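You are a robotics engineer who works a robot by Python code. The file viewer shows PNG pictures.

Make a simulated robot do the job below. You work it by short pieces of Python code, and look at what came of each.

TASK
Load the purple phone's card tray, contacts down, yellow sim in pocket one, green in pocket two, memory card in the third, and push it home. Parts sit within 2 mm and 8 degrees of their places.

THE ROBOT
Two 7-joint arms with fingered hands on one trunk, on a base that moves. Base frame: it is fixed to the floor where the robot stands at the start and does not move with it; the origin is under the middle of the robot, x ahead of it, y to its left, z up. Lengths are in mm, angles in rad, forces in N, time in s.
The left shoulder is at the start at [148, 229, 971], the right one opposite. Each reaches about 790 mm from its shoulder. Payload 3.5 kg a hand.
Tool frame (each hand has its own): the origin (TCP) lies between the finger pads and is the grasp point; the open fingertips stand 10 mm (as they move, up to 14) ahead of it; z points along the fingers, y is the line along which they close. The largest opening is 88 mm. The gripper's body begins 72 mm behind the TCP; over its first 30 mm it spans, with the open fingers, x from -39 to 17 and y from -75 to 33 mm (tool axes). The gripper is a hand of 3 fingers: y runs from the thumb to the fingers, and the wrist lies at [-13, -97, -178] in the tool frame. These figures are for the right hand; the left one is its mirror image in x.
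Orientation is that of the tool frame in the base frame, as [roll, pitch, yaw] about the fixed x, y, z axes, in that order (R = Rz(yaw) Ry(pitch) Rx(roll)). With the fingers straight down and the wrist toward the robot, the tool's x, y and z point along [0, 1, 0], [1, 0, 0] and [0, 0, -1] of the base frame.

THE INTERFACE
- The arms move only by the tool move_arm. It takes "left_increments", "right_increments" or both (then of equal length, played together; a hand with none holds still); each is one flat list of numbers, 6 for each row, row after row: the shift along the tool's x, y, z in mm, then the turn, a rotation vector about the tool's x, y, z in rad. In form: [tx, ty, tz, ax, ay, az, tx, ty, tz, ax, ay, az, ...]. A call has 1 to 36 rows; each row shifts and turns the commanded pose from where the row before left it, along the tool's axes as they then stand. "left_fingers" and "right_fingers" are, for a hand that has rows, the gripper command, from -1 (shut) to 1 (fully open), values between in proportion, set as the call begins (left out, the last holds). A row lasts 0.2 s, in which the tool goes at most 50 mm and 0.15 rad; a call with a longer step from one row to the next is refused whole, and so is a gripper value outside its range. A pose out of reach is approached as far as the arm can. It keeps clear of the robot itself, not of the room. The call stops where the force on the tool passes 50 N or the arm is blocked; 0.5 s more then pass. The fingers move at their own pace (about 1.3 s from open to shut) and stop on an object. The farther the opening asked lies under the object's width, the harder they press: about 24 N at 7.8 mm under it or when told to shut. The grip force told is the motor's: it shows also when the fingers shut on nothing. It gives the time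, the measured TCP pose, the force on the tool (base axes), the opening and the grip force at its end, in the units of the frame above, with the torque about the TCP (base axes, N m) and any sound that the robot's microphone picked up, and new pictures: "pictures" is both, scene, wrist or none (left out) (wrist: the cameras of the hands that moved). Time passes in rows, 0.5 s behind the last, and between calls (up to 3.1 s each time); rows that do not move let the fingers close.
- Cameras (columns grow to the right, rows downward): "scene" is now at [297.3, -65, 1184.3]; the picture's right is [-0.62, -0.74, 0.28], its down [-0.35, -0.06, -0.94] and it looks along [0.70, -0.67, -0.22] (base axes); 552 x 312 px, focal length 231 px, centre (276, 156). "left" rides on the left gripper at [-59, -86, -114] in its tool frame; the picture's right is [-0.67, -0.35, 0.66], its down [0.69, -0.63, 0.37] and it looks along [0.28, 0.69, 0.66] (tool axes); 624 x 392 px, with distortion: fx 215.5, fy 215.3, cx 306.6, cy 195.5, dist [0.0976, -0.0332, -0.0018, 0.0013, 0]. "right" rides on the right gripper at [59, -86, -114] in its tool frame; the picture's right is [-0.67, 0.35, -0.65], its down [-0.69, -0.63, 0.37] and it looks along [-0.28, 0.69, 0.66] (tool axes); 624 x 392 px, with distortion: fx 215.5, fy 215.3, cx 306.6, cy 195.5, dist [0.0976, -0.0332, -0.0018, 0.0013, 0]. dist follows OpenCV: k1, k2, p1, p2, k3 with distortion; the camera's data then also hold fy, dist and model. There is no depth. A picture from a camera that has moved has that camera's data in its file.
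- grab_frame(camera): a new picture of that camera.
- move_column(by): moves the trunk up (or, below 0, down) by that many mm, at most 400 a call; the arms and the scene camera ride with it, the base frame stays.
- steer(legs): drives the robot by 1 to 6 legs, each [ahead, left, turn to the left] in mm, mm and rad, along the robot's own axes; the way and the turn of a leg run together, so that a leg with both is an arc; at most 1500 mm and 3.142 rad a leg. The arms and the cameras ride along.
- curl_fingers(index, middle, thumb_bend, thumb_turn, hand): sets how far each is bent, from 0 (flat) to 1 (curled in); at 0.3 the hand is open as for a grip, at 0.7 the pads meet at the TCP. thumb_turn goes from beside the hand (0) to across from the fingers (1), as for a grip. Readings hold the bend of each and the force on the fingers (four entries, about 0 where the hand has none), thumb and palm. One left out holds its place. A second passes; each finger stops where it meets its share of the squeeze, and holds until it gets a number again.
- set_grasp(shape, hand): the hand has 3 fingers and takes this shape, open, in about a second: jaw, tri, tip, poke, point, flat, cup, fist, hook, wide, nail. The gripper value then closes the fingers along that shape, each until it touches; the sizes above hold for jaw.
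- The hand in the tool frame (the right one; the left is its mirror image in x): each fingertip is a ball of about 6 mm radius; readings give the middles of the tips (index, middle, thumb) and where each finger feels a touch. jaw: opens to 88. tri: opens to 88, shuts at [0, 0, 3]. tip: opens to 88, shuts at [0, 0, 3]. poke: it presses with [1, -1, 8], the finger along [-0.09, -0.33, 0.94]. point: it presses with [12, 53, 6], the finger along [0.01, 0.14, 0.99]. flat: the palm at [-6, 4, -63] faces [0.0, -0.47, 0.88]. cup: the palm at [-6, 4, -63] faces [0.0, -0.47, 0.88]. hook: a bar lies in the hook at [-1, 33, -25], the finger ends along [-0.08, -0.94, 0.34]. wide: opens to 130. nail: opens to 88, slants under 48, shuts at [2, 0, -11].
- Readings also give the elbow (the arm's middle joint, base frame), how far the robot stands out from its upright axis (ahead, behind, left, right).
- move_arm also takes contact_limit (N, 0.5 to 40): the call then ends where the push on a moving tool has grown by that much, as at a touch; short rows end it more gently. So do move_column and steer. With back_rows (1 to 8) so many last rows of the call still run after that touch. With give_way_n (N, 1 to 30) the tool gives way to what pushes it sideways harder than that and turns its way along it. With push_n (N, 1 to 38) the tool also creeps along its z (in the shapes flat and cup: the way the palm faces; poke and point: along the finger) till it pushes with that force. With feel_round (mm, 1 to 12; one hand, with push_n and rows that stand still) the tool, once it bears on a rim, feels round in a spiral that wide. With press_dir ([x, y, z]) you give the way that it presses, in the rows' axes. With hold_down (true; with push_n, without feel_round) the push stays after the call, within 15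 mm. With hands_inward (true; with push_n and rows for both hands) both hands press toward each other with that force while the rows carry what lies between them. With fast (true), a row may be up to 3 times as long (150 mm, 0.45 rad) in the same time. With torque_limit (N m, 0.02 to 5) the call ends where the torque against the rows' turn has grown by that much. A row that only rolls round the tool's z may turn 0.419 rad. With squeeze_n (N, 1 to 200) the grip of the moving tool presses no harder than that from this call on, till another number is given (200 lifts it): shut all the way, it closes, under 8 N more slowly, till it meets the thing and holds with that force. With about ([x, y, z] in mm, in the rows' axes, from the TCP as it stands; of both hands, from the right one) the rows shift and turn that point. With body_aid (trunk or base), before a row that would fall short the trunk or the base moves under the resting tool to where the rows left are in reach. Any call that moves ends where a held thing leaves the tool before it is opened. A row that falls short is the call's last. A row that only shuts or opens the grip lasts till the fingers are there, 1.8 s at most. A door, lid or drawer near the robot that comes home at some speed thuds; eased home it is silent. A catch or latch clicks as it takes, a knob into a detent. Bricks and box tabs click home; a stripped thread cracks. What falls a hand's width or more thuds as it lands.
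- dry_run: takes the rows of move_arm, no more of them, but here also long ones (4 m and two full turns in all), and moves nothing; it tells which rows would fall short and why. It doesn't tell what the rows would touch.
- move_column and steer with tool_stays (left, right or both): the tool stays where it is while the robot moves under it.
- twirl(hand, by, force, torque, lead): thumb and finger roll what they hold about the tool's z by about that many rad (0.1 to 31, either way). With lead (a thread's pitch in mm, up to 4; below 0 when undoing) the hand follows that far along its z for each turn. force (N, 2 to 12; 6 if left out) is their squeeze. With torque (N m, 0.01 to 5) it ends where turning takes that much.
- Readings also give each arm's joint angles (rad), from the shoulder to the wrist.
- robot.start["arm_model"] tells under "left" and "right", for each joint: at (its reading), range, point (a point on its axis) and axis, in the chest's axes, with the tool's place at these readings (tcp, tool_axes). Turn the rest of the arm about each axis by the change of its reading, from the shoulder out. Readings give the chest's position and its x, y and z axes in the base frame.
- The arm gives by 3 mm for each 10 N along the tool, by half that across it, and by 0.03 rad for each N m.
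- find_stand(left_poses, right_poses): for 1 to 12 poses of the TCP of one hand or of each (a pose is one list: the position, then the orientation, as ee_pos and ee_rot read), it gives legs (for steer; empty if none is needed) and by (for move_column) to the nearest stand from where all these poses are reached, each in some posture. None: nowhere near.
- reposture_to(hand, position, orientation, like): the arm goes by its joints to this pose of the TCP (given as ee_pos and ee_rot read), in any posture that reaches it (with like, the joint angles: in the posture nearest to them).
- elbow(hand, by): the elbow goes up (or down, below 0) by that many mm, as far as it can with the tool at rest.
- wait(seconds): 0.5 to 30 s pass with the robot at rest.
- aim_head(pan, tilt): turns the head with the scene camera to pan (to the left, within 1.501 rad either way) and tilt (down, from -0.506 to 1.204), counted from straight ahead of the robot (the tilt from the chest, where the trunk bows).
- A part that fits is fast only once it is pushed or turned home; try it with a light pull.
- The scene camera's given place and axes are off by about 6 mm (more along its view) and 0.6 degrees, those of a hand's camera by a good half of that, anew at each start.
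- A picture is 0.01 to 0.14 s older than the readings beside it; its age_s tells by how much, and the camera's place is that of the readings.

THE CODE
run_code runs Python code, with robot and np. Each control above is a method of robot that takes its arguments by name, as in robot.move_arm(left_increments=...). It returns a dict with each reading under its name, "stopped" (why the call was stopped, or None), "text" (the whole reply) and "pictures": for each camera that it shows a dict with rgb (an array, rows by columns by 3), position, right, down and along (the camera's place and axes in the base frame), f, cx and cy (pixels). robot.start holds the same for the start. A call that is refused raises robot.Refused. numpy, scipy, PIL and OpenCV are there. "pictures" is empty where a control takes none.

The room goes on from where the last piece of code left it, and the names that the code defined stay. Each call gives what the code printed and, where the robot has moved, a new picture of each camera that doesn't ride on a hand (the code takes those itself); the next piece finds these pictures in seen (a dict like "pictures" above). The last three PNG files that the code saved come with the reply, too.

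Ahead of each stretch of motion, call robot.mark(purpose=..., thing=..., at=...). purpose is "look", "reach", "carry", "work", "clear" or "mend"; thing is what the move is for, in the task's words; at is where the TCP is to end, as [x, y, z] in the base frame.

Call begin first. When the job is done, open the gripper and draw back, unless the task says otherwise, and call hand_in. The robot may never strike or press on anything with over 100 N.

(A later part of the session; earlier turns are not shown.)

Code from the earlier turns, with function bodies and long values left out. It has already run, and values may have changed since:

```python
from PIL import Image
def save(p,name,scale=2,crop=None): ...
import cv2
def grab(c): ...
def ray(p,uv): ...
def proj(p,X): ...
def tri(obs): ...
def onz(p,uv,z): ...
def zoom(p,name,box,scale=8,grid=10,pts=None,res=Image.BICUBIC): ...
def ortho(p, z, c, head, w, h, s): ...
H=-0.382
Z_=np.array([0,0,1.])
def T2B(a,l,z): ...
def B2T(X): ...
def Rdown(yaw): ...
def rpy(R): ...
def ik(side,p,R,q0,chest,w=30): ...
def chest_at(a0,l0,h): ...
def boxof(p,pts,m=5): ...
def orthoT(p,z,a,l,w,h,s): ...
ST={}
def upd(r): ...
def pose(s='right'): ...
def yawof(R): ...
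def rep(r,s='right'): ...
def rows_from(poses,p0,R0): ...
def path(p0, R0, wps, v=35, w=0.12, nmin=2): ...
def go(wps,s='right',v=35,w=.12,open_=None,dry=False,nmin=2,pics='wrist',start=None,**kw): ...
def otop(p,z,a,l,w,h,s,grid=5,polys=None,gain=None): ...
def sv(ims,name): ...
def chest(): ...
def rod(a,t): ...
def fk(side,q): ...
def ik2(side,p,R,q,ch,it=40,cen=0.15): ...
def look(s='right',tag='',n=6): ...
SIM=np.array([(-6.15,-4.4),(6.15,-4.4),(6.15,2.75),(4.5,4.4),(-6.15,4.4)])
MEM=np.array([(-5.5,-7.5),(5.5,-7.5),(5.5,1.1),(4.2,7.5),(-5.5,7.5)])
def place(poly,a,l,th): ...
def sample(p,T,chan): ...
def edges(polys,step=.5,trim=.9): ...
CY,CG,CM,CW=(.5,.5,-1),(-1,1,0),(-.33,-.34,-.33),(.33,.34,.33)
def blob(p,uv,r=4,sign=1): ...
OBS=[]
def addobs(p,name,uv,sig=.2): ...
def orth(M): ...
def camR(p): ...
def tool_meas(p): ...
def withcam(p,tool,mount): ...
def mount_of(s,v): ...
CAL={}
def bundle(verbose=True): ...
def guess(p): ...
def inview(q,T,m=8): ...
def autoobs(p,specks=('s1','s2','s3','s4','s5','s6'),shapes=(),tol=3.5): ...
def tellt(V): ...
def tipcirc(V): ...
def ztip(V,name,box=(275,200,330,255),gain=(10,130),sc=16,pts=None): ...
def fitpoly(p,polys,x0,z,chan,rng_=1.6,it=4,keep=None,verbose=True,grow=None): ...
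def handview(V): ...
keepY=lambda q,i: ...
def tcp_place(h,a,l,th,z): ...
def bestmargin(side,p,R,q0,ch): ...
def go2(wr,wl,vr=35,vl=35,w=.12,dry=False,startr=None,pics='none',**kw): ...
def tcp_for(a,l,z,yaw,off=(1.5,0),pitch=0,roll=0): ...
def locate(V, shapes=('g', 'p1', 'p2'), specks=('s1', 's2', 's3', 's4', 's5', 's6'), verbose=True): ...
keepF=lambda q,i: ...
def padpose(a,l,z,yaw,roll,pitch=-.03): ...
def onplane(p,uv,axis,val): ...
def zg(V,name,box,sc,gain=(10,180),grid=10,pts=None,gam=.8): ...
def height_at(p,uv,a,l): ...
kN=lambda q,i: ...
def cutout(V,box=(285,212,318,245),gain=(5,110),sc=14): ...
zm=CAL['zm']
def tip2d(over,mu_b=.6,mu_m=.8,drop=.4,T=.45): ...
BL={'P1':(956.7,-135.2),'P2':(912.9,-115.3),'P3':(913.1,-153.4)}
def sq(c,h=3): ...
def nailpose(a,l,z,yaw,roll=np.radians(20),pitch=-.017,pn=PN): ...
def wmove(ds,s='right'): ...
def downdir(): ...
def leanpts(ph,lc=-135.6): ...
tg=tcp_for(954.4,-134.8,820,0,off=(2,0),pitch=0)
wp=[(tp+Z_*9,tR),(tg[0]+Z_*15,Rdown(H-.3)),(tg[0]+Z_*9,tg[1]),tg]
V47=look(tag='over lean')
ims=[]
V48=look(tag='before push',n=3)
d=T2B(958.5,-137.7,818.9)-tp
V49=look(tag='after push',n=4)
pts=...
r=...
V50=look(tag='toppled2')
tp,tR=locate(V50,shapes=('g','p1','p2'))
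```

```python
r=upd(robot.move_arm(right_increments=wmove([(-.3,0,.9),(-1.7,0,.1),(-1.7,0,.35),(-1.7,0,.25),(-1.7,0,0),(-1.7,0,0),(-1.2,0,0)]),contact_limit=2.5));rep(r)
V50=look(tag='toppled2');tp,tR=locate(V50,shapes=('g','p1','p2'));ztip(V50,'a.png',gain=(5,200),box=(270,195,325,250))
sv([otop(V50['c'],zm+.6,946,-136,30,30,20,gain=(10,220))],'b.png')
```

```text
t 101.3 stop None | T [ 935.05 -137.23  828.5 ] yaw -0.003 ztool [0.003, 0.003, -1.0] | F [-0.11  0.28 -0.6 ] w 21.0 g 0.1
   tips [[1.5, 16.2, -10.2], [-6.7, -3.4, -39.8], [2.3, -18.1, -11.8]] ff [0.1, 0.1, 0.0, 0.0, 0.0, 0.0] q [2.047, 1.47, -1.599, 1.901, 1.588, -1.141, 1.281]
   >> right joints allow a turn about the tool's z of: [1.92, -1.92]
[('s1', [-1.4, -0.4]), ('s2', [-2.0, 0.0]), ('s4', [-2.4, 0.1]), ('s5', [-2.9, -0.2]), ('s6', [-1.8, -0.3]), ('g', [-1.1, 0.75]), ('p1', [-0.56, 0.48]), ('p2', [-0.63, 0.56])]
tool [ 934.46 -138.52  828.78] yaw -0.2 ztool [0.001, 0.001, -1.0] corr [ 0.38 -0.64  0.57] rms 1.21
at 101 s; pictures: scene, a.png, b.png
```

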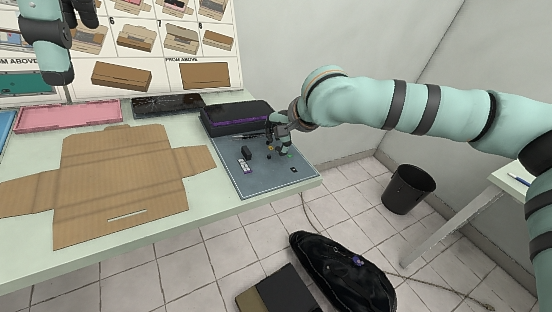

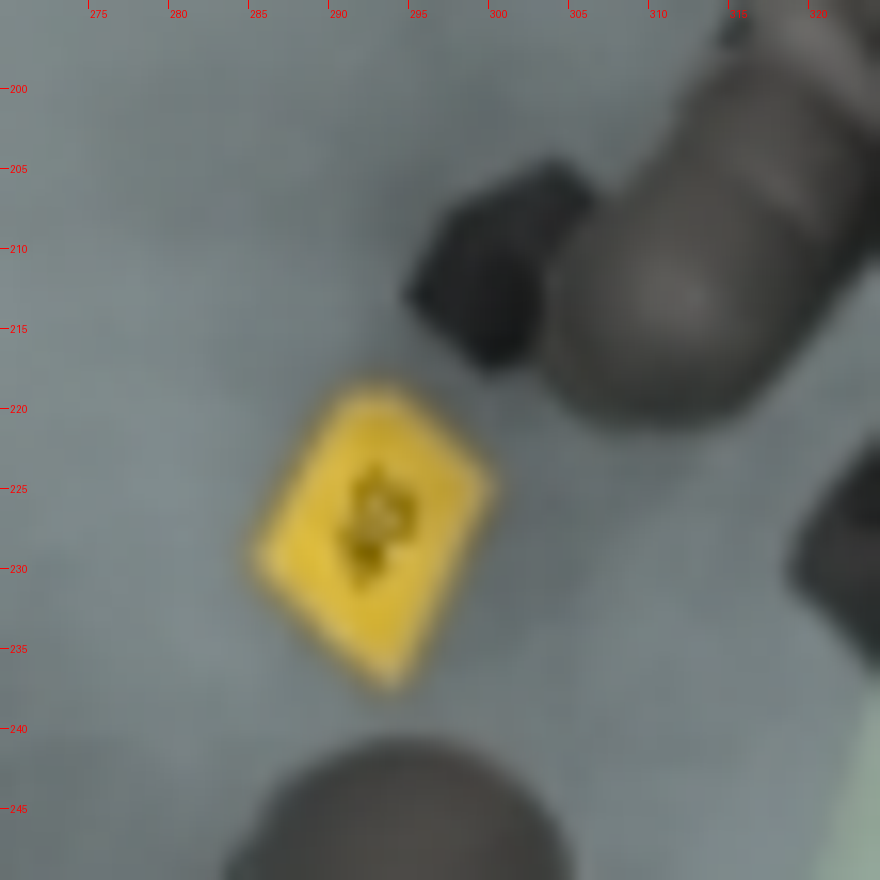

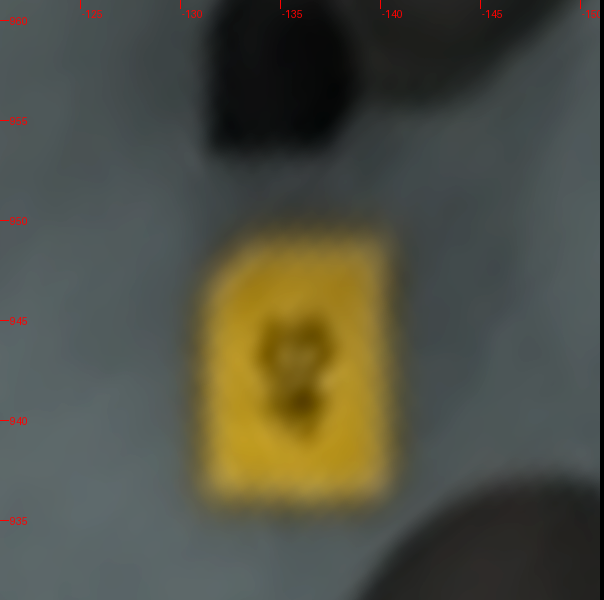

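```python
OBS[:]=[o for o in OBS if not(o[0] is V50 and o[1] in('g','s6'))]
tp,tR=locate(V50,shapes=('p1','p2'),specks=('s1','s2','s4','s5'))
y11=fitpoly(V50['c'],[SIM],(942.7,-135.8,np.pi/2),zm+.6,CY)
def rect(a0,a1,l0,l1): return np.array([(a0,l0),(a0,l1),(a1,l1),(a1,l0)],float)
OBST={'P1':sq(BL['P1']),'P2':sq(BL['P2']),'P3':sq(BL['P3']),'big':rect(919.5,950,-64.8,-76),'tw':rect(990,999,-52,-172),'tray':rect(885,929.5,-46.5,-65.3),
      'g':place(SIM,904.8,-165.7,np.radians(8.6)),'m':place(MEM,863.5,-150,np.pi)}
def clear(a,l,yaw,skip=(),y0=-32,y1=26,xo=1.):
    # clearance of the low finger links (radius 6.5) around the pinch point
    y=np.array([np.cos(yaw),np.sin(yaw)]);x=np.array([-np.sin(yaw),np.cos(yaw)]);pts=np.array([a,l])+np.linspace(y0,y1,40)[:,None]*y+xo*x
    out={k:min(-cv2.pointPolygonTest(pl.astype(np.float32),(float(q[0]),float(q[1])),True) for q in pts)-6.5 for k,pl in OBST.items() if k not in skip}
    k=min(out,key=out.get);return k,round(out[k],1)
route=[(y11[0],y11[1],90),(943,-120,78),(948,-106,55),(952,-98,28),(944,-95,5),(915,-94,0),(880,-90,0),(877,-76,0)]
def routepath(route,z,v=12,w=.12,roll=8,pn=np.array([.8,-2,-4.9])):
    ps=[nailpose(a,l,z,np.radians(y),np.radians(roll),0,pn) for a,l,y in route];return path(*ps[0],ps[1:],v,w)
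pp=routepath(route,zm)
for p_,R_ in pp:
    c=B2T(p_+R_@np.array([.8,-2,-4.9]));print(c[:2],round(np.degrees(yawof(R_))),clear(c[0],c[1],yawof(R_)))
PN=np.array([.6,-1.0,-5.0])
tg=nailpose(y11[0],y11[1],zm+4,y11[2],np.radians(8),0,PN)
wp=[(tp+Z_*5+T2B(2,0,0),Rdown(H+.3)),(tg[0]+Z_*9,nailpose(0,0,0,y11[2]-.1,np.radians(8),0)[1]),tg]
go(wp,dry=True,start=(tp,tR),v=7,w=.13)
```

```text
[('s1', [-1.4, -0.4]), ('s2', [-2.0, 0.0]), ('s4', [-2.4, 0.1]), ('s5', [-2.9, -0.2]), ('p1', [-0.56, 0.48]), ('p2', [-0.63, 0.56])]
tool [ 934.41 -138.56  828.84] yaw -0.2 ztool [0.001, 0.001, -1.0] corr [ 0.33 -0.68  0.63] rms 0.58
fit a 942.44 l -135.80 th 90.61 deg grow 0.08  rms 0.11 n 68/68
[ 942.42 -132.89] 88 ('P1', 5.8)
[ 942.47 -125.64] 83 ('P1', 6.4)
[ 943.33 -118.56] 76 ('P1', 7.8)
[ 944.82 -113.53] 69 ('big', 6.7)
[ 946.44 -109.45] 62 ('big', 6.0)
[ 947.89 -106.25] 56 ('big', 7.8)
[ 949.31 -103.7 ] 49 ('P2', 8.0)
[ 950.83 -101.52] 42 ('P2', 4.6)
[951.92 -99.64] 35 ('P2', 2.7)
[952.01 -98.03] 28 ('P2', 0.9)
[950.85 -96.85] 20 ('P2', 0.5)
[948.62 -96.08] 13 ('P2', 3.8)
[945.4  -95.34] 6 ('P2', 7.9)
[939.1  -94.58] 3 ('big', 10.5)
[925.7  -94.36] 1 ('big', 10.6)
[912.24 -93.9 ] 0 ('big', 10.4)
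[897.81 -94.39] 0 ('big', 10.9)
[884.89 -93.57] 0 ('big', 12.2)
[879.06 -87.52] 0 ('big', 11.4)
[877.15 -79.26] 0 ('tray', 6.5)
[877. -76.] 0 ('tray', 3.2)
15 every row is in reach
right fingertips at the last pose, as now bent (base frame): [[830.0, -460.0, 832.0], [835.0, -483.0, 860.0], [818.0, -491.0, 834.0]]
at 101 s; pictures: scene
```

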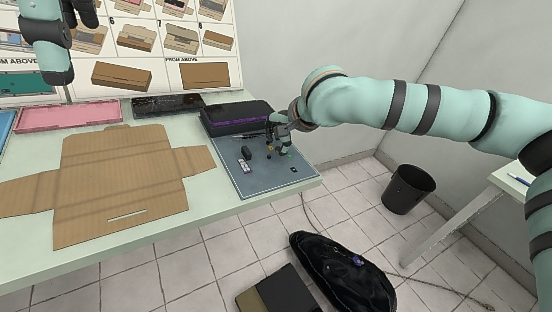

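```python
V51=look('right','pre',6)
tp,tR=locate(V51,shapes=('g','p1','p2'))
Image.fromarray(cv2.resize(V51['rgb'],None,fx=2,fy=2,interpolation=cv2.INTER_CUBIC)).save('a.png')
sv([otop(V51['c'],zm+.7,920,-110,160,150,6,grid=10)],'b.png')
print(OBST)
print(CAL['X'])
```

```text
[('s1', [-1.4, -0.4]), ('s2', [-2.0, 0.0]), ('s4', [-2.4, 0.1]), ('s5', [-2.9, -0.2]), ('s6', [-1.8, -0.3]), ('g', [-1.11, 0.77]), ('p1', [-0.56, 0.49]), ('p2', [-0.64, 0.57])]
tool [ 934.46 -138.53  828.79] yaw -0.2 ztool [0.001, 0.001, -1.0] corr [ 0.38 -0.64  0.58] rms 1.20
{'P1': array([[ 959.7, -132.2],
       [ 959.7, -138.2],
       [ 953.7, -138.2],
       [ 953.7, -132.2]]), 'P2': array([[ 915.9, -112.3],
       [ 915.9, -118.3],
       [ 909.9, -118.3],
       [ 909.9, -112.3]]), 'P3': array([[ 916.1, -150.4],
       [ 916.1, -156.4],
       [ 910.1, -156.4],
       [ 910.1, -150.4]]), 'big': array([[919.5, -64.8],
       [919.5, -76. ],
       [950. , -76. ],
       [950. , -64.8]]), 'tw': array([[ 990.,  -52.],
       [ 990., -172.],
       [ 999., -172.],
       [ 999.,  -52.]]), 'tray': array([[885. , -46.5],
       [885. , -65.3],
       [929.5, -65.3],
       [929.5, -46.5]]), 'g': array([[ 899.53, -160.28],
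       [ 901.37, -172.44],
       [ 908.44, -171.37],
       [ 909.82, -169.49],
       [ 908.23, -158.96]]), 'm': array([[ 871. , -155.5],
       [ 871. , -144.5],
       [ 862.4, -144.5],
       [ 856. , -145.8],
       [ 856. , -155.5]])}
{'g': array([ 904.81, -165.74,  823.41]), 'm': array([ 863.55, -150.02,  823.48]), 'p1': array([895.72, -55.79, 823.62]), 'p2': array([906.12, -55.85, 823.47]), 'p3': array([919.58, -55.91, 823.3 ]), 's1': array([965.64, -70.51, 822.73]), 's2': array([901.5 , -99.55, 822.76]), 's3': array([ 902.31, -141.78,  822.74]), 's4': array([ 877.09, -107.39,  822.76]), 's5': array([854.11, -68.98, 822.73]), 's6': array([ 873.71, -182.43,  822.75]), 'y': array([ 956.45, -146.97,  823.34])}
at 101 s; pictures: a.png, b.png
```

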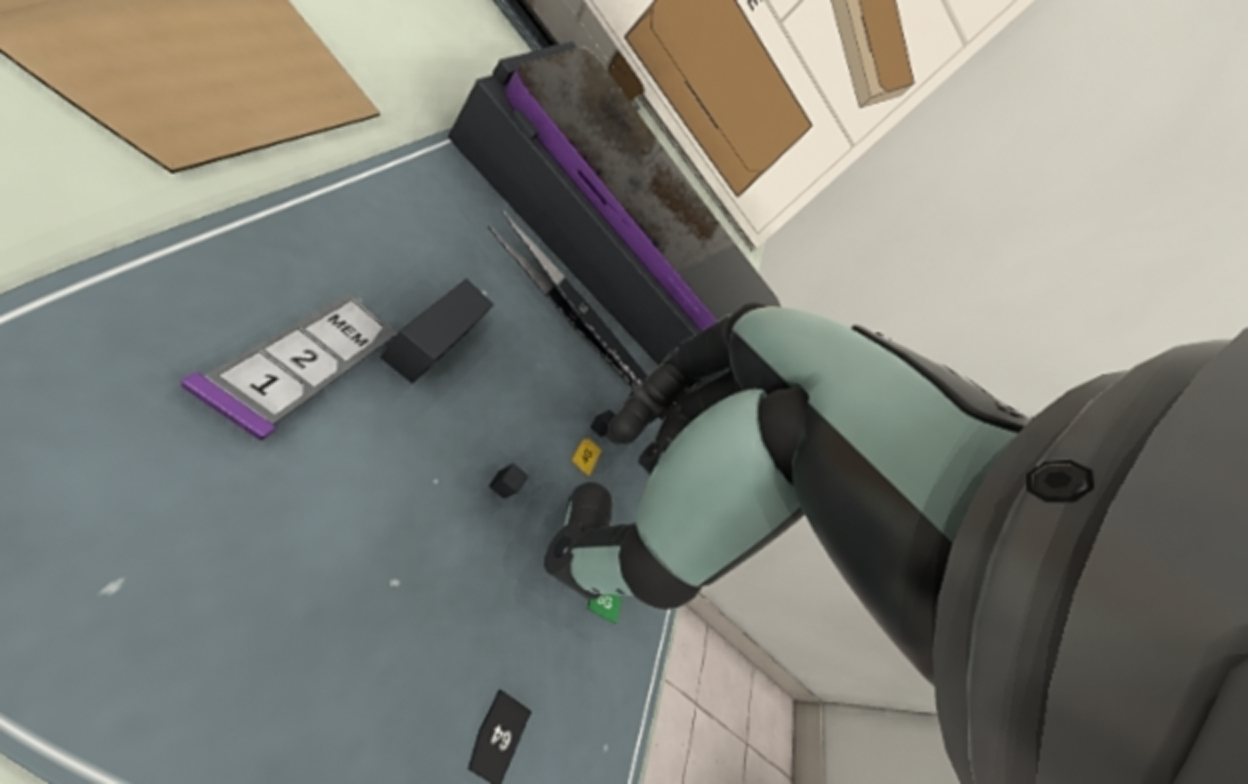

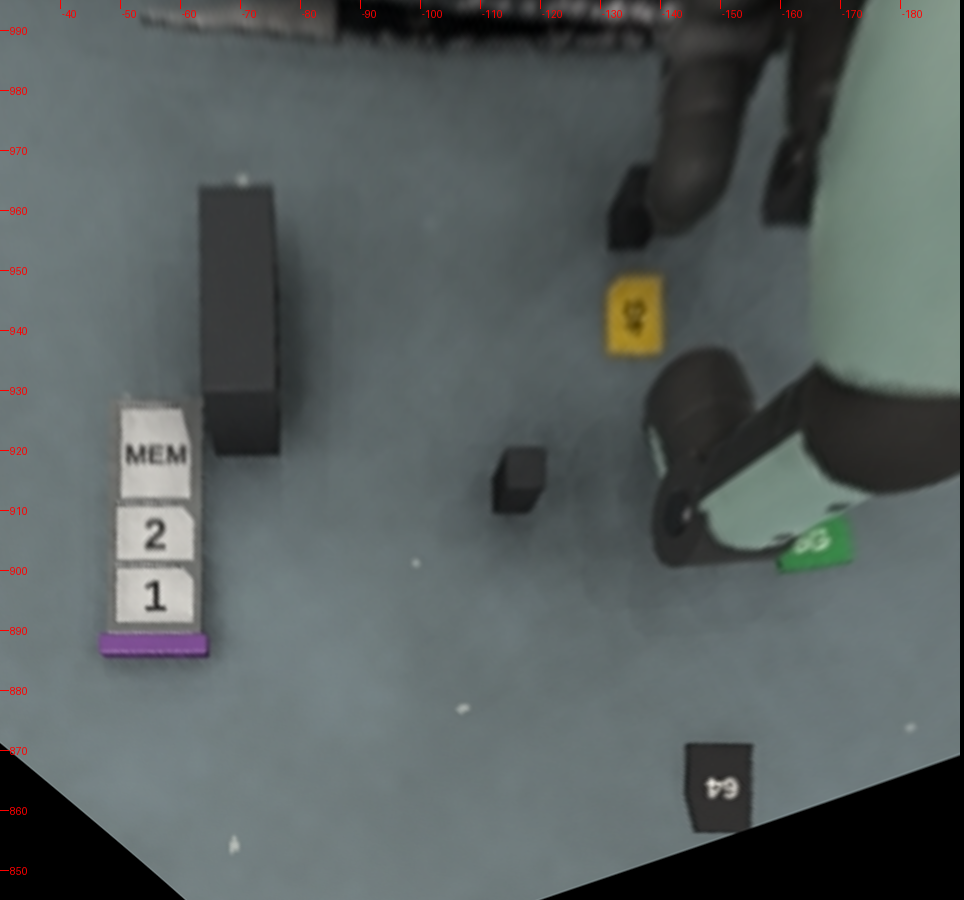

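```python
robot.mark(purpose='reach',thing='yellow sim',at=[float(x) for x in tg[0]])
r=go(wp,start=(tp,tR),v=7,w=.13,open_=12,pics='none')
V52=look('right','hover y',6)
tp,tR=locate(V52,shapes=('g','p1','p2'))
Image.fromarray(cv2.resize(V52['rgb'],None,fx=2,fy=2,interpolation=cv2.INTER_CUBIC)).save('a.png')
sv([otop(V52['c'],zm+.7,942,-136,50,50,14,grid=5)],'b.png')
print(B2T(tg[0]),B2T(tp+tR@PN))
```

```text
t 104.9 stop None | T [ 941.73 -132.93  821.5 ] yaw 1.576 ztool [-0.141, -0.004, -0.99] | F [ 0.   -0.54 -0.1 ] w 12.9 g 0.0
   tips [[1.7, 12.4, -10.3], [-6.7, -2.6, -39.2], [2.7, -13.1, -12.4]] ff [0.0, 0.1, 0.0, 0.0, 0.0, 0.0] q [1.709, 1.051, -1.011, 0.977, 2.805, -2.035, -0.552]
   >> right joints allow a turn about the tool's z of: [3.491, -0.175]
[('s2', [-0.2, -0.1]), ('s3', [-0.2, -0.1]), ('s4', [-0.2, 0.1]), ('s5', [-0.3, 0.2]), ('s6', [0.5, 0.1]), ('g', [-0.01, -0.0]), ('p1', [-0.45, 0.01]), ('p2', [-0.39, 0.01])]
tool [ 942.05 -133.49  821.8 ] yaw 90.2 ztool [-0.14, -0.005, -0.99] corr [ 0.09 -0.28  0.29] rms 0.57
[ 942.33 -134.8   821.71] [ 942.16 -134.47  826.84]
at 105 s; pictures: scene, a.png, b.png
```

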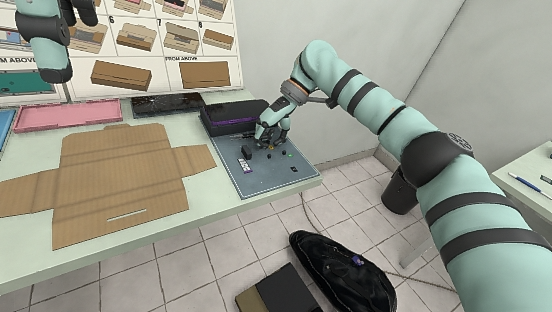

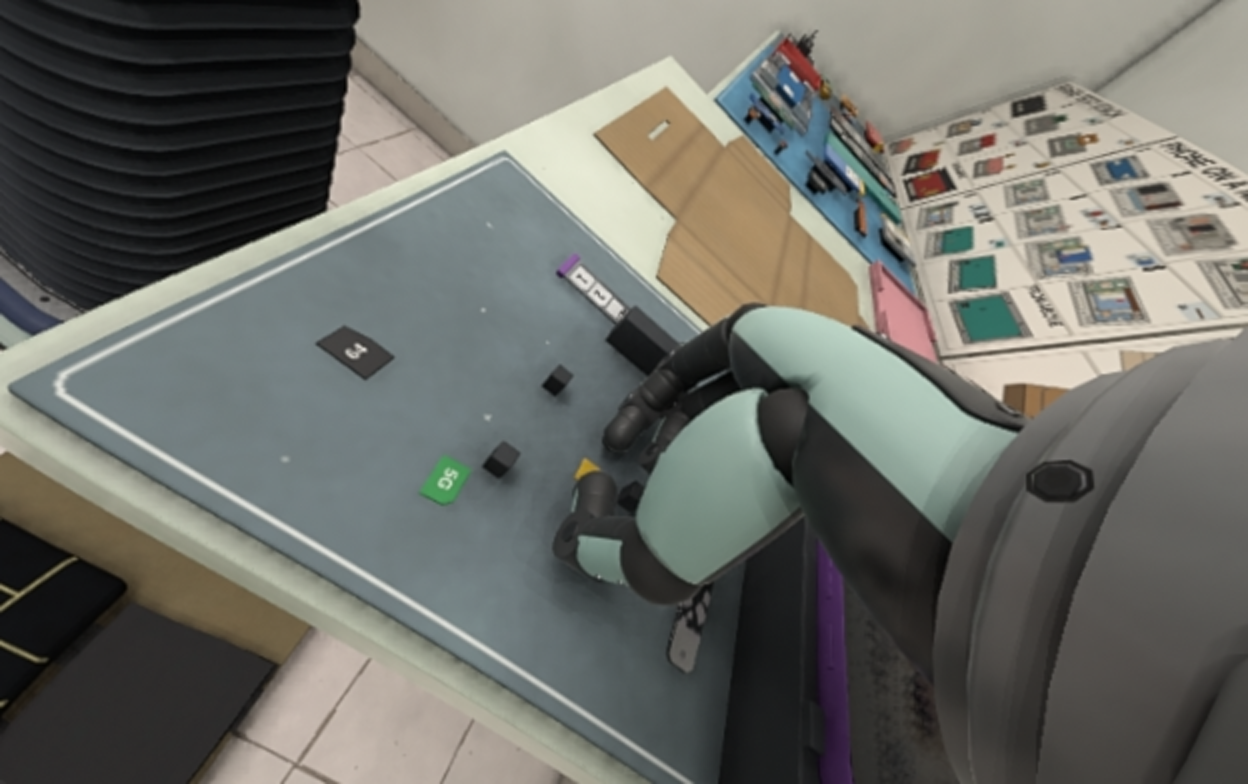

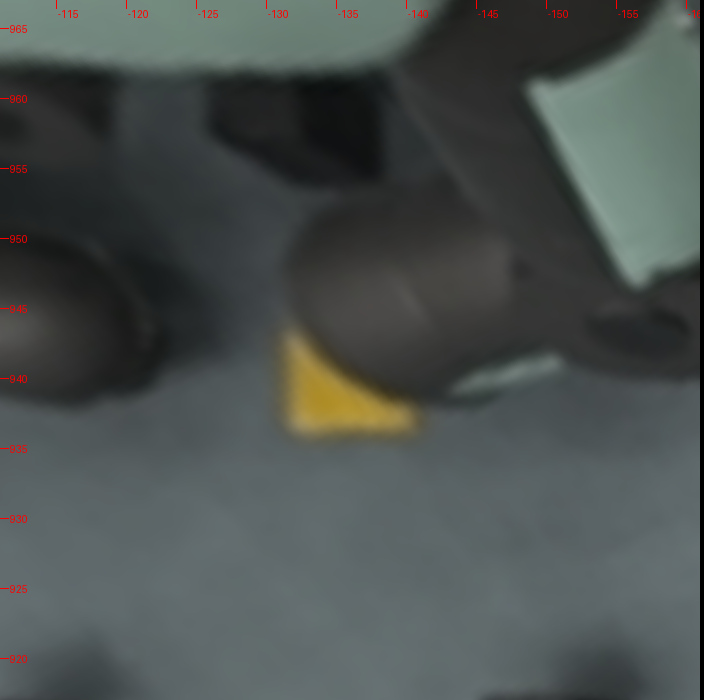

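```python
print(ST.keys())
rows=wmove([(.2,-.8,-1.5),(.1,-.5,-1.5),(0,0,0),(0,0,0),(0,0,0)])
r=upd(robot.move_arm(right_increments=rows,push_n=5,press_dir=downdir(),pictures='none'));rep(r)
V53=look('right','pressed y',6)
tp,tR=locate(V53,shapes=('g','p1','p2'))
print(B2T(tp+tR@PN))
sv([otop(V53['c'],zm+.7,942,-136,50,50,14,grid=5)],'b.png')
```

```text
dict_keys(['stopped', 'text', 't', 'left_ee_pos', 'left_ee_rot', 'left_wrist_force', 'left_wrist_torque', 'left_width', 'left_grip_force', 'left_shape', 'left_bend', 'left_finger forces', 'left_fingertips', 'left_joint angles', 'left_elbow', 'right_ee_pos', 'right_ee_rot', 'right_wrist_force', 'right_wrist_torque', 'right_width', 'right_grip_force', 'right_shape', 'right_bend', 'right_finger forces', 'right_fingertips', 'right_joint angles', 'right_elbow', 'trunk travel left (down, up)', 'robot x, y, heading', 'stands out', 'chest position', 'chest axes', 'head pan, tilt', "right joints allow a turn about the tool's z of", 'left_mean force', 'right_mean force', 'right_touch', 'stopped in row 7 (right hand)', "left joints allow a turn about the tool's z of", 'stopped in row 4 (right hand)', 'stopped in row 2 (right hand)', 'stopped in row 8 (right hand)', 'stopped in row 9 (right hand)'])
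t 106.4 stop None | T [ 943.31 -134.45  817.9 ] yaw 1.585 ztool [-0.139, -0.004, -0.99] | F [-0.8   0.11  5.9 ] w 13.2 g 2.1
   tips [[2.1, 12.3, -11.1], [-7.3, -3.0, -42.5], [2.2, -11.7, -12.2]] ff [3.1, 0.0, 0.1, 0.0, 2.5, 0.0] q [1.702, 1.04, -1.007, 0.96, 2.803, -2.042, -0.569]
   >> right_touch: [[1.4, 12.5, -6.3], -, [-1.3, -10.1, -6.1]]
   >> right joints allow a turn about the tool's z of: [3.491, -0.175]
[('s2', [0.3, -0.2]), ('s3', [0.5, -0.1]), ('s4', [0.5, -0.2]), ('s5', [0.4, -0.2]), ('s6', [0.9, -0.0]), ('g', [0.23, 0.21]), ('p1', [-0.12, 0.87]), ('p2', [-0.07, 0.93])]
tool [ 942.79 -134.32  816.98] yaw 90.7 ztool [-0.138, -0.006, -0.99] corr [-0.17 -0.2  -0.31] rms 0.49
[ 942.9  -135.3   822.02]
at 106 s; pictures: scene, b.png
```

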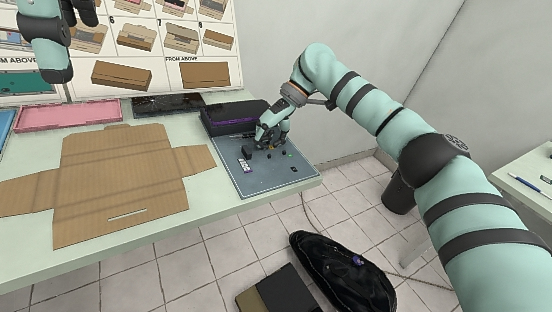

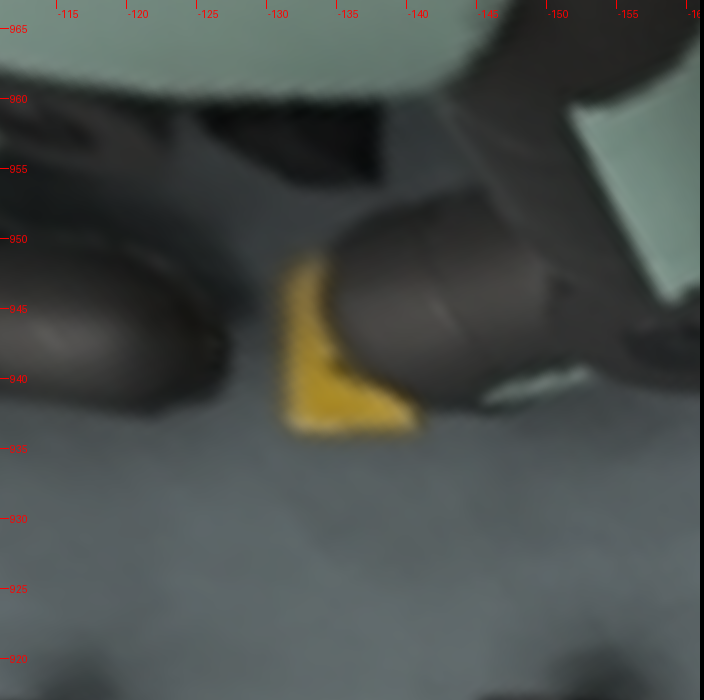

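```python
r=upd(robot.move_arm(right_increments=[0]*6*7,right_fingers=-1,squeeze_n=5.5,push_n=5,press_dir=downdir(),pictures='none'));rep(r)
V54=look('right','shut y',6)
tp,tR=locate(V54,shapes=('g','p1','p2'))
print(B2T(tp+tR@PN))
sv([otop(V54['c'],zm+.7,942,-136,50,50,14,grid=5)],'b.png')
```

```text
t 108.3 stop None | T [ 942.74 -134.89  817.4 ] yaw 1.585 ztool [-0.139, -0.004, -0.99] | F [0.82 0.11 3.8 ] w 7.8 g 5.2
   tips [[3.8, 9.0, -10.8], [-6.7, -1.8, -48.2], [1.5, -8.6, -13.6]] ff [4.1, 0.0, 0.0, 0.0, 5.2, 0.0] q [1.7, 1.045, -1.007, 0.969, 2.801, -2.04, -0.567]
   >> right_touch: [[-0.4, 6.1, -5.9], -, [-2.5, -5.5, -5.9]]
   >> right joints allow a turn about the tool's z of: [3.491, -0.175]
[('s1', [1.5, -0.9]), ('s2', [0.2, 0.7]), ('s3', [0.3, 1.0]), ('s4', [0.2, 0.9]), ('s5', [0.3, 0.7]), ('s6', [0.5, 1.5]), ('g', [0.52, -0.44]), ('p1', [0.25, -0.2]), ('p2', [0.23, -0.15])]
tool [ 942.07 -135.05  816.67] yaw 90.7 ztool [-0.141, -0.006, -0.99] corr [-0.49  0.26 -0.05] rms 1.24
[ 942.19 -136.03  821.71]
at 108 s; pictures: scene, b.png
```

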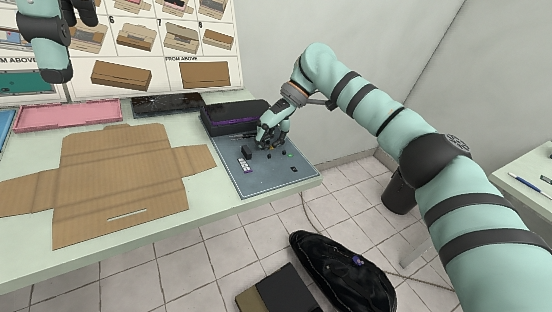

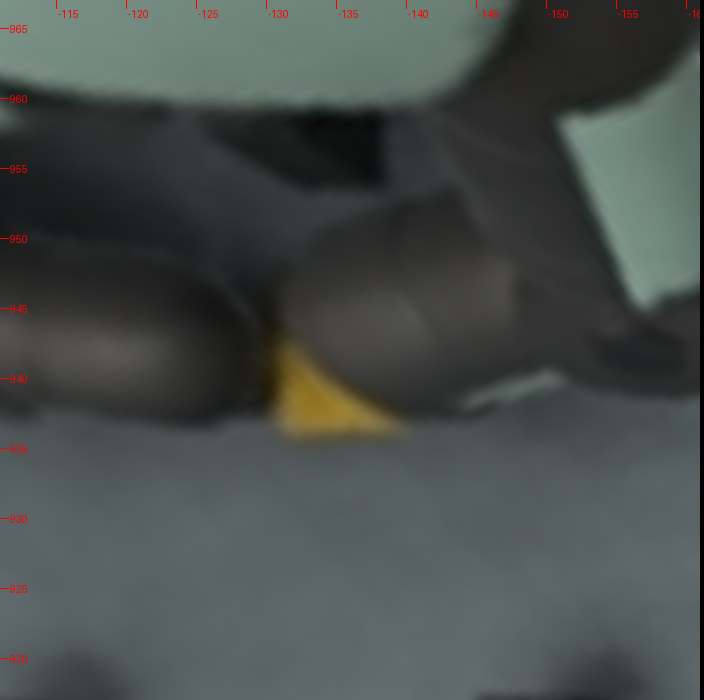

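```python
route=[(942.2,-136,90.7),(943.5,-121,79),(949,-106,56),(954.5,-97.5,29),(947,-94,6),(915,-93.5,0),(885,-90,0),(880,-77,0)]
zc=B2T(tp+tR@PN)[2]
ps=[nailpose(a,l,zc,np.radians(y),np.radians(8),0,PN) for a,l,y in route]
pp=path(tp,tR,ps[1:],9,.115)
for p,R in pp:
    q=B2T(p+R@PN);print(q,round(np.degrees(yawof(R))),clear(q[0],q[1],yawof(R)))
rows=rows_from(pp,tp,tR)
print(len(rows)//6,robot.dry_run(right_increments=rows)['text'])
```

```text
[ 942.32 -133.3   821.71] 89 ('P1', 5.9)
[ 942.73 -126.48  821.71] 84 ('P1', 6.0)
[ 943.87 -119.5   821.71] 77 ('P1', 6.9)
[ 945.44 -114.25  821.71] 71 ('big', 7.3)
[ 947.11 -109.91  821.71] 64 ('big', 6.2)
[ 948.74 -106.48  821.71] 57 ('big', 8.0)
[ 950.51 -103.78  821.71] 50 ('P2', 10.0)
[ 952.51 -101.45  821.71] 44 ('P2', 7.1)
[954.09 -99.46 821.71] 37 ('P2', 5.5)
[954.58 -97.78 821.71] 30 ('P2', 4.0)
[953.64 -96.47 821.71] 23 ('P2', 2.5)
[951.7  -95.5  821.71] 15 ('P2', 4.0)
[948.98 -94.62 821.71] 8 ('P2', 7.5)
[945.2  -93.67 821.71] 5 ('big', 9.7)
[937.14 -93.45 821.71] 3 ('big', 9.4)
[926.42 -93.64 821.71] 1 ('big', 9.8)
[915.91 -93.55 821.71] 0 ('big', 10.0)
[905.56 -93.63 821.71] 0 ('big', 10.1)
[894.51 -93.83 821.71] 0 ('big', 10.3)
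[886.5  -91.86 821.71] 0 ('big', 9.9)
[883.25 -85.62 821.71] 0 ('big', 6.9)
[880.83 -79.27 821.71] 0 ('big', 6.4)
[880.   -77.   821.71] 0 ('tray', 4.2)
23 every row is in reach
right fingertips at the last pose, as now bent (base frame): [[798.0, -401.0, 826.0], [782.0, -411.0, 861.0], [781.0, -396.0, 828.0]]
at 108 s; pictures: scene
```

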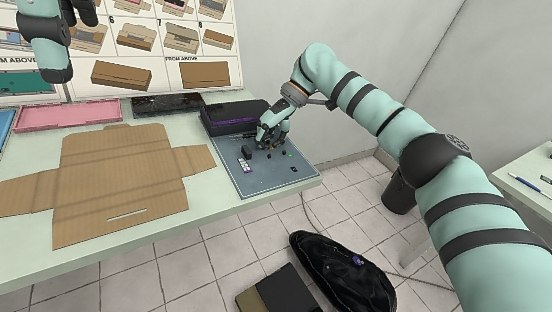

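```python
route=[(942.2,-136,90.7),(943.5,-121,79),(949,-105,56),(954.5,-96,29),(947,-92.5,6),(915,-92.5,0),(885,-90,0),(880,-77,0)]
ps=[nailpose(a,l,zc,np.radians(y),np.radians(8),0,PN) for a,l,y in route]
pp=path(tp,tR,ps[1:],9,.115)
print(min(clear(*B2T(p+R@PN)[:2],yawof(R))[1] for p,R in pp))
rows=rows_from(pp,tp,tR)
robot.mark(purpose='carry',thing='yellow sim',at=[float(x) for x in nailpose(895.7,-55.8,zm+1.5,0,np.radians(8),0,PN)[0]])
r=upd(robot.move_arm(right_increments=rows,squeeze_n=3,push_n=1.5,press_dir=downdir(),pictures='none'));rep(r)
V55=look('right','slid y',6)
tp,tR=locate(V55,shapes=('p1','p2'))
q=B2T(tp+tR@PN);print(q)
Image.fromarray(cv2.resize(V55['rgb'],None,fx=2,fy=2,interpolation=cv2.INTER_CUBIC)).save('a.png')
sv([otop(V55['c'],zm+.7,890,-70,60,60,14,grid=5)],'b.png')
```

```text
3.3
t 113.4 stop None | T [880.96 -77.16 817.4 ] yaw -0.004 ztool [0.004, 0.14, -0.99] | F [ 0.47 -1.97  2.8 ] w 6.9 g 3.2
   tips [[3.8, 9.0, -10.8], [-6.0, -2.6, -45.3], [2.5, -8.9, -12.3]] ff [2.1, 0.0, 0.1, 0.1, 4.0, 0.0] q [1.717, 1.48, -1.197, 2.152, 1.525, -1.274, 1.562]
   >> right_touch: [[-1.1, 4.4, -5.7], -, [-0.9, -4.2, -6.3]]
   >> right joints allow a turn about the tool's z of: [1.92, -2.094]
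[('s5', [-1.3, 0.2]), ('s6', [-0.4, -0.1]), ('p1', [0.01, 0.33]), ('p2', [-0.1, 0.36])]
tool [881.6  -77.28 816.87] yaw -0.2 ztool [0.004, 0.139, -0.99] corr [ 0.19 -0.41 -0.04] rms 0.68
[880.59 -77.38 821.91]
at 113 s; pictures: scene, a.png, b.png
```

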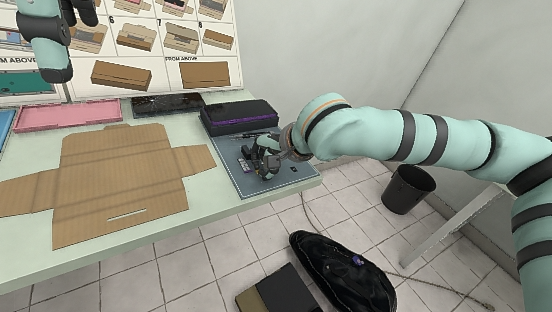

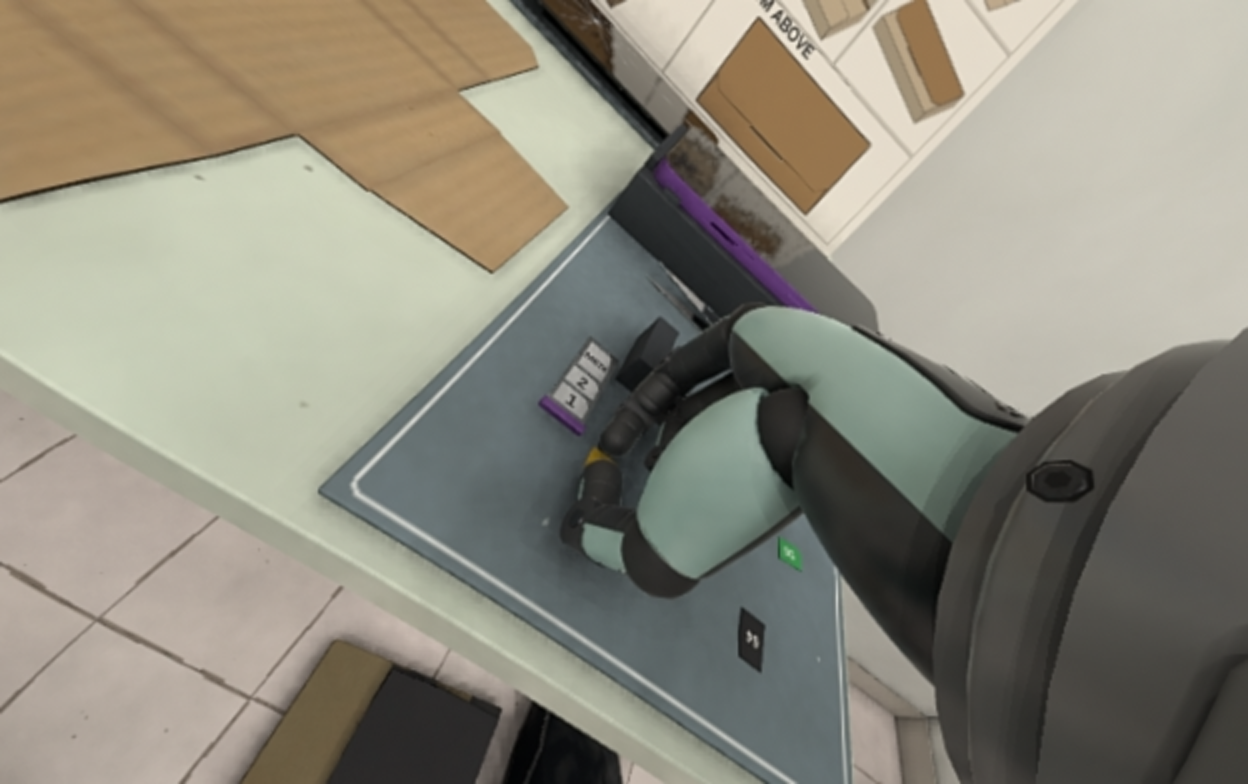

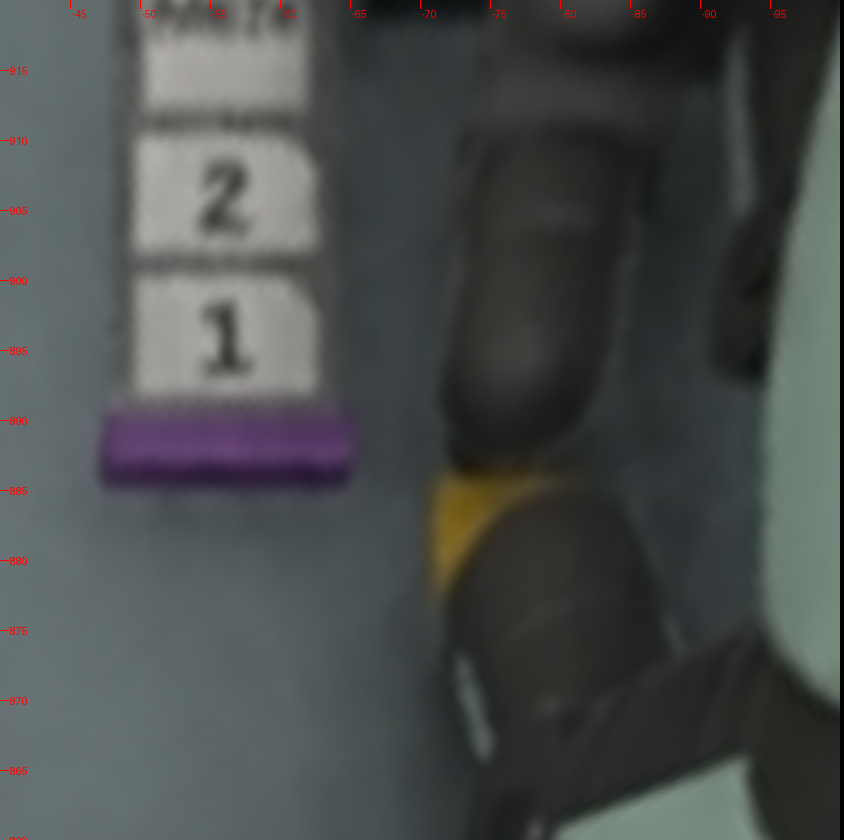

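```python
print(SIM.round(2).tolist())
xy=fitpoly(V55['c'],[SIM],(881.6,-77.3,0),zm+.7,CY,keep=lambda q,i:(q[0]<-6 and q[1]>-2.5 and q[1]<3.8) or (q[1]>4.2 and -5.6<q[0]<-1.5),grow=.1)
g=robot.grab_frame(camera='right');print([k for k in g.keys()])
sv([otop(V55['c'],zm+.7,882,-74,24,24,30,grid=2,polys=[place(SIM,*xy[:3])],gain=(10,160))],'b.png')
print(g['text'][:1500])
```

```text
[[-6.15, -4.4], [6.15, -4.4], [6.15, 2.75], [4.5, 4.4], [-6.15, 4.4]]
fit a 881.19 l -77.20 th -2.39 deg grow 0.10  rms 0.11 n 20/20
['stopped', 'text', 'taken', 'pictures']
taken
at 113 s; pictures: b.png
```

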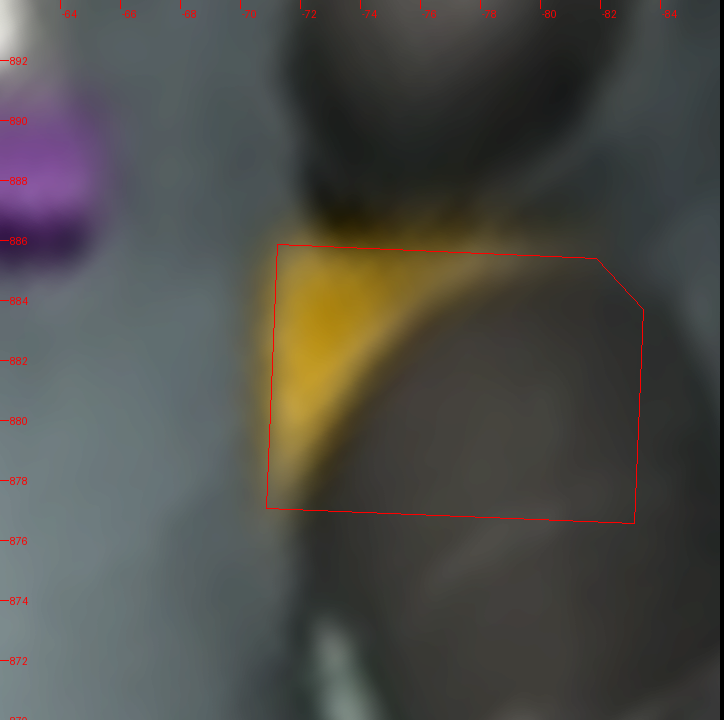

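```python
ds=[(0,.2,3.2),(0,3.8,3),(.8,8,.9),(2.8,6.5,0),(5,2.4,0),(4.4,.3,-.8),(1.4,0,-1.7),(0,0,-.9)]
print(np.sum(ds,0))
r=upd(robot.move_arm(right_increments=wmove(ds),squeeze_n=2,pictures='none'));rep(r)
V56=look('right','over p1',6)
tp,tR=locate(V56,shapes=())
q=B2T(tp+tR@PN);print(q)
Image.fromarray(cv2.resize(V56['rgb'][130:300,220:400],None,fx=5,fy=5,interpolation=cv2.INTER_CUBIC)).save('a.png')
sv([otop(V56['c'],zm+1.5,900,-56,40,50,18,grid=5,polys=[place(SIM,895.72,-55.79,0),place(SIM,906.12,-55.85,0)],gain=(10,180))],'b.png')
```

```text
[14.4 21.2  3.7]
t 115.2 stop None | T [894.86 -55.41 822.6 ] yaw -0.006 ztool [0.006, 0.14, -0.99] | F [-1.19 -0.8   2.5 ] w 5.5 g 1.9
   tips [[3.6, 9.4, -10.2], [-6.6, -3.8, -43.4], [2.5, -8.9, -12.3]] ff [1.6, 2.6, 0.1, 0.1, 1.6, 0.0] q [1.754, 1.389, -1.201, 2.101, 1.532, -1.332, 1.607]
   >> right_touch: [[-0.8, 4.6, -5.3], [-11.3, 24.9, -19.1], [-1.0, -4.0, -6.2]]
   >> right joints allow a turn about the tool's z of: [1.745, -2.094]
[('s3', [0.5, -0.3]), ('s4', [0.3, -0.2]), ('s5', [-0.2, -0.3]), ('s6', [0.8, 0.1])]
tool [895.03 -55.09 822.27] yaw -0.3 ztool [0.006, 0.139, -0.99] corr [ 0.11 -0.33 -0.6 ] rms 0.47
[894.   -55.19 827.3 ]
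at 115 s; pictures: scene, a.png, b.png
```

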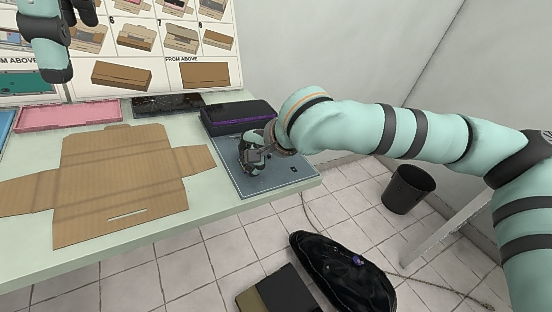

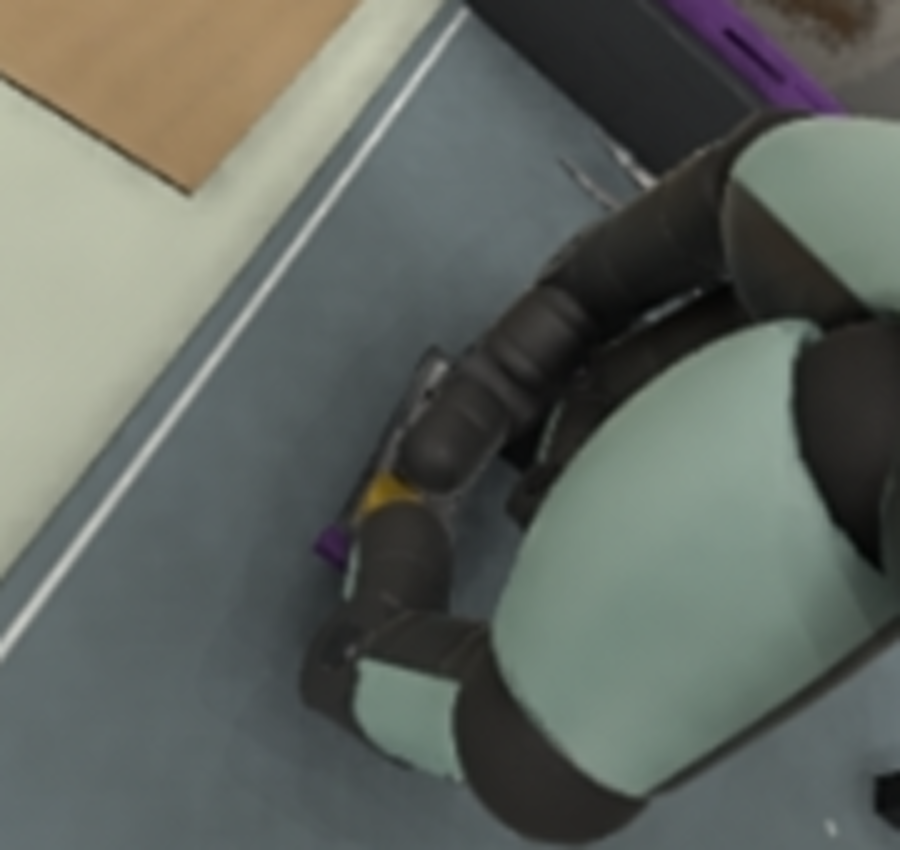

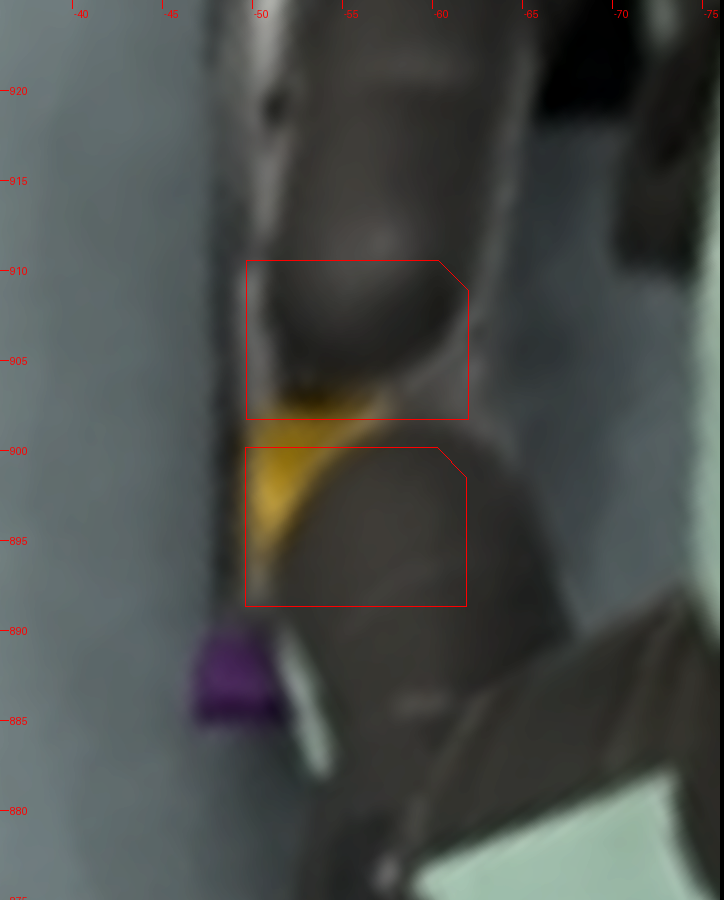

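```python
print(ST['right_bend'])
w1=[nailpose(894.3,-55.8,826.9,0,np.radians(0),-.017,PN),nailpose(894.5,-56.1,825.4,0,np.radians(-7),-.035,PN)]
r=go(w1,start=(tp,tR),v=7,w=.13,pics='none')
V57=look('right','over p1 b',6)
tp,tR=locate(V57,shapes=())
q=B2T(tp+tR@PN);print(q)
Image.fromarray(cv2.resize(V57['rgb'][130:300,220:400],None,fx=5,fy=5,interpolation=cv2.INTER_CUBIC)).save('a.png')
sv([otop(V57['c'],zm+1.5,900,-56,40,50,18,grid=5,polys=[place(SIM,895.72,-55.79,0),place(SIM,906.12,-55.85,0)],gain=(10,180))],'b.png')
```

```text
[0.74, 0.96, 0.5, 1.0]
t 116.2 stop None | T [895.99 -56.36 821.6 ] yaw 0.003 ztool [0.032, -0.117, -0.993] | F [-0.02  0.85  2.6 ] w 5.8 g 1.6
   tips [[3.6, 9.4, -10.2], [-7.0, -3.4, -43.6], [1.6, -7.7, -11.6]] ff [1.7, 0.0, 0.0, 0.0, 3.6, 0.0] q [1.855, 1.283, -1.288, 2.114, 1.518, -1.627, 1.716]
   >> right_touch: [[0.7, 4.9, -5.2], -, [2.1, -7.1, -6.2]]
   >> right joints allow a turn about the tool's z of: [1.571, -2.269]
[('s3', [0.8, 0.6]), ('s4', [0.7, 0.6]), ('s5', [0.5, 0.6])]
tool [896.45 -56.75 820.66] yaw 0.3 ztool [0.032, -0.117, -0.993] corr [ 0.25  0.24 -0.46] rms 0.41
[895.28 -55.58 825.53]
at 116 s; pictures: scene, a.png, b.png
```

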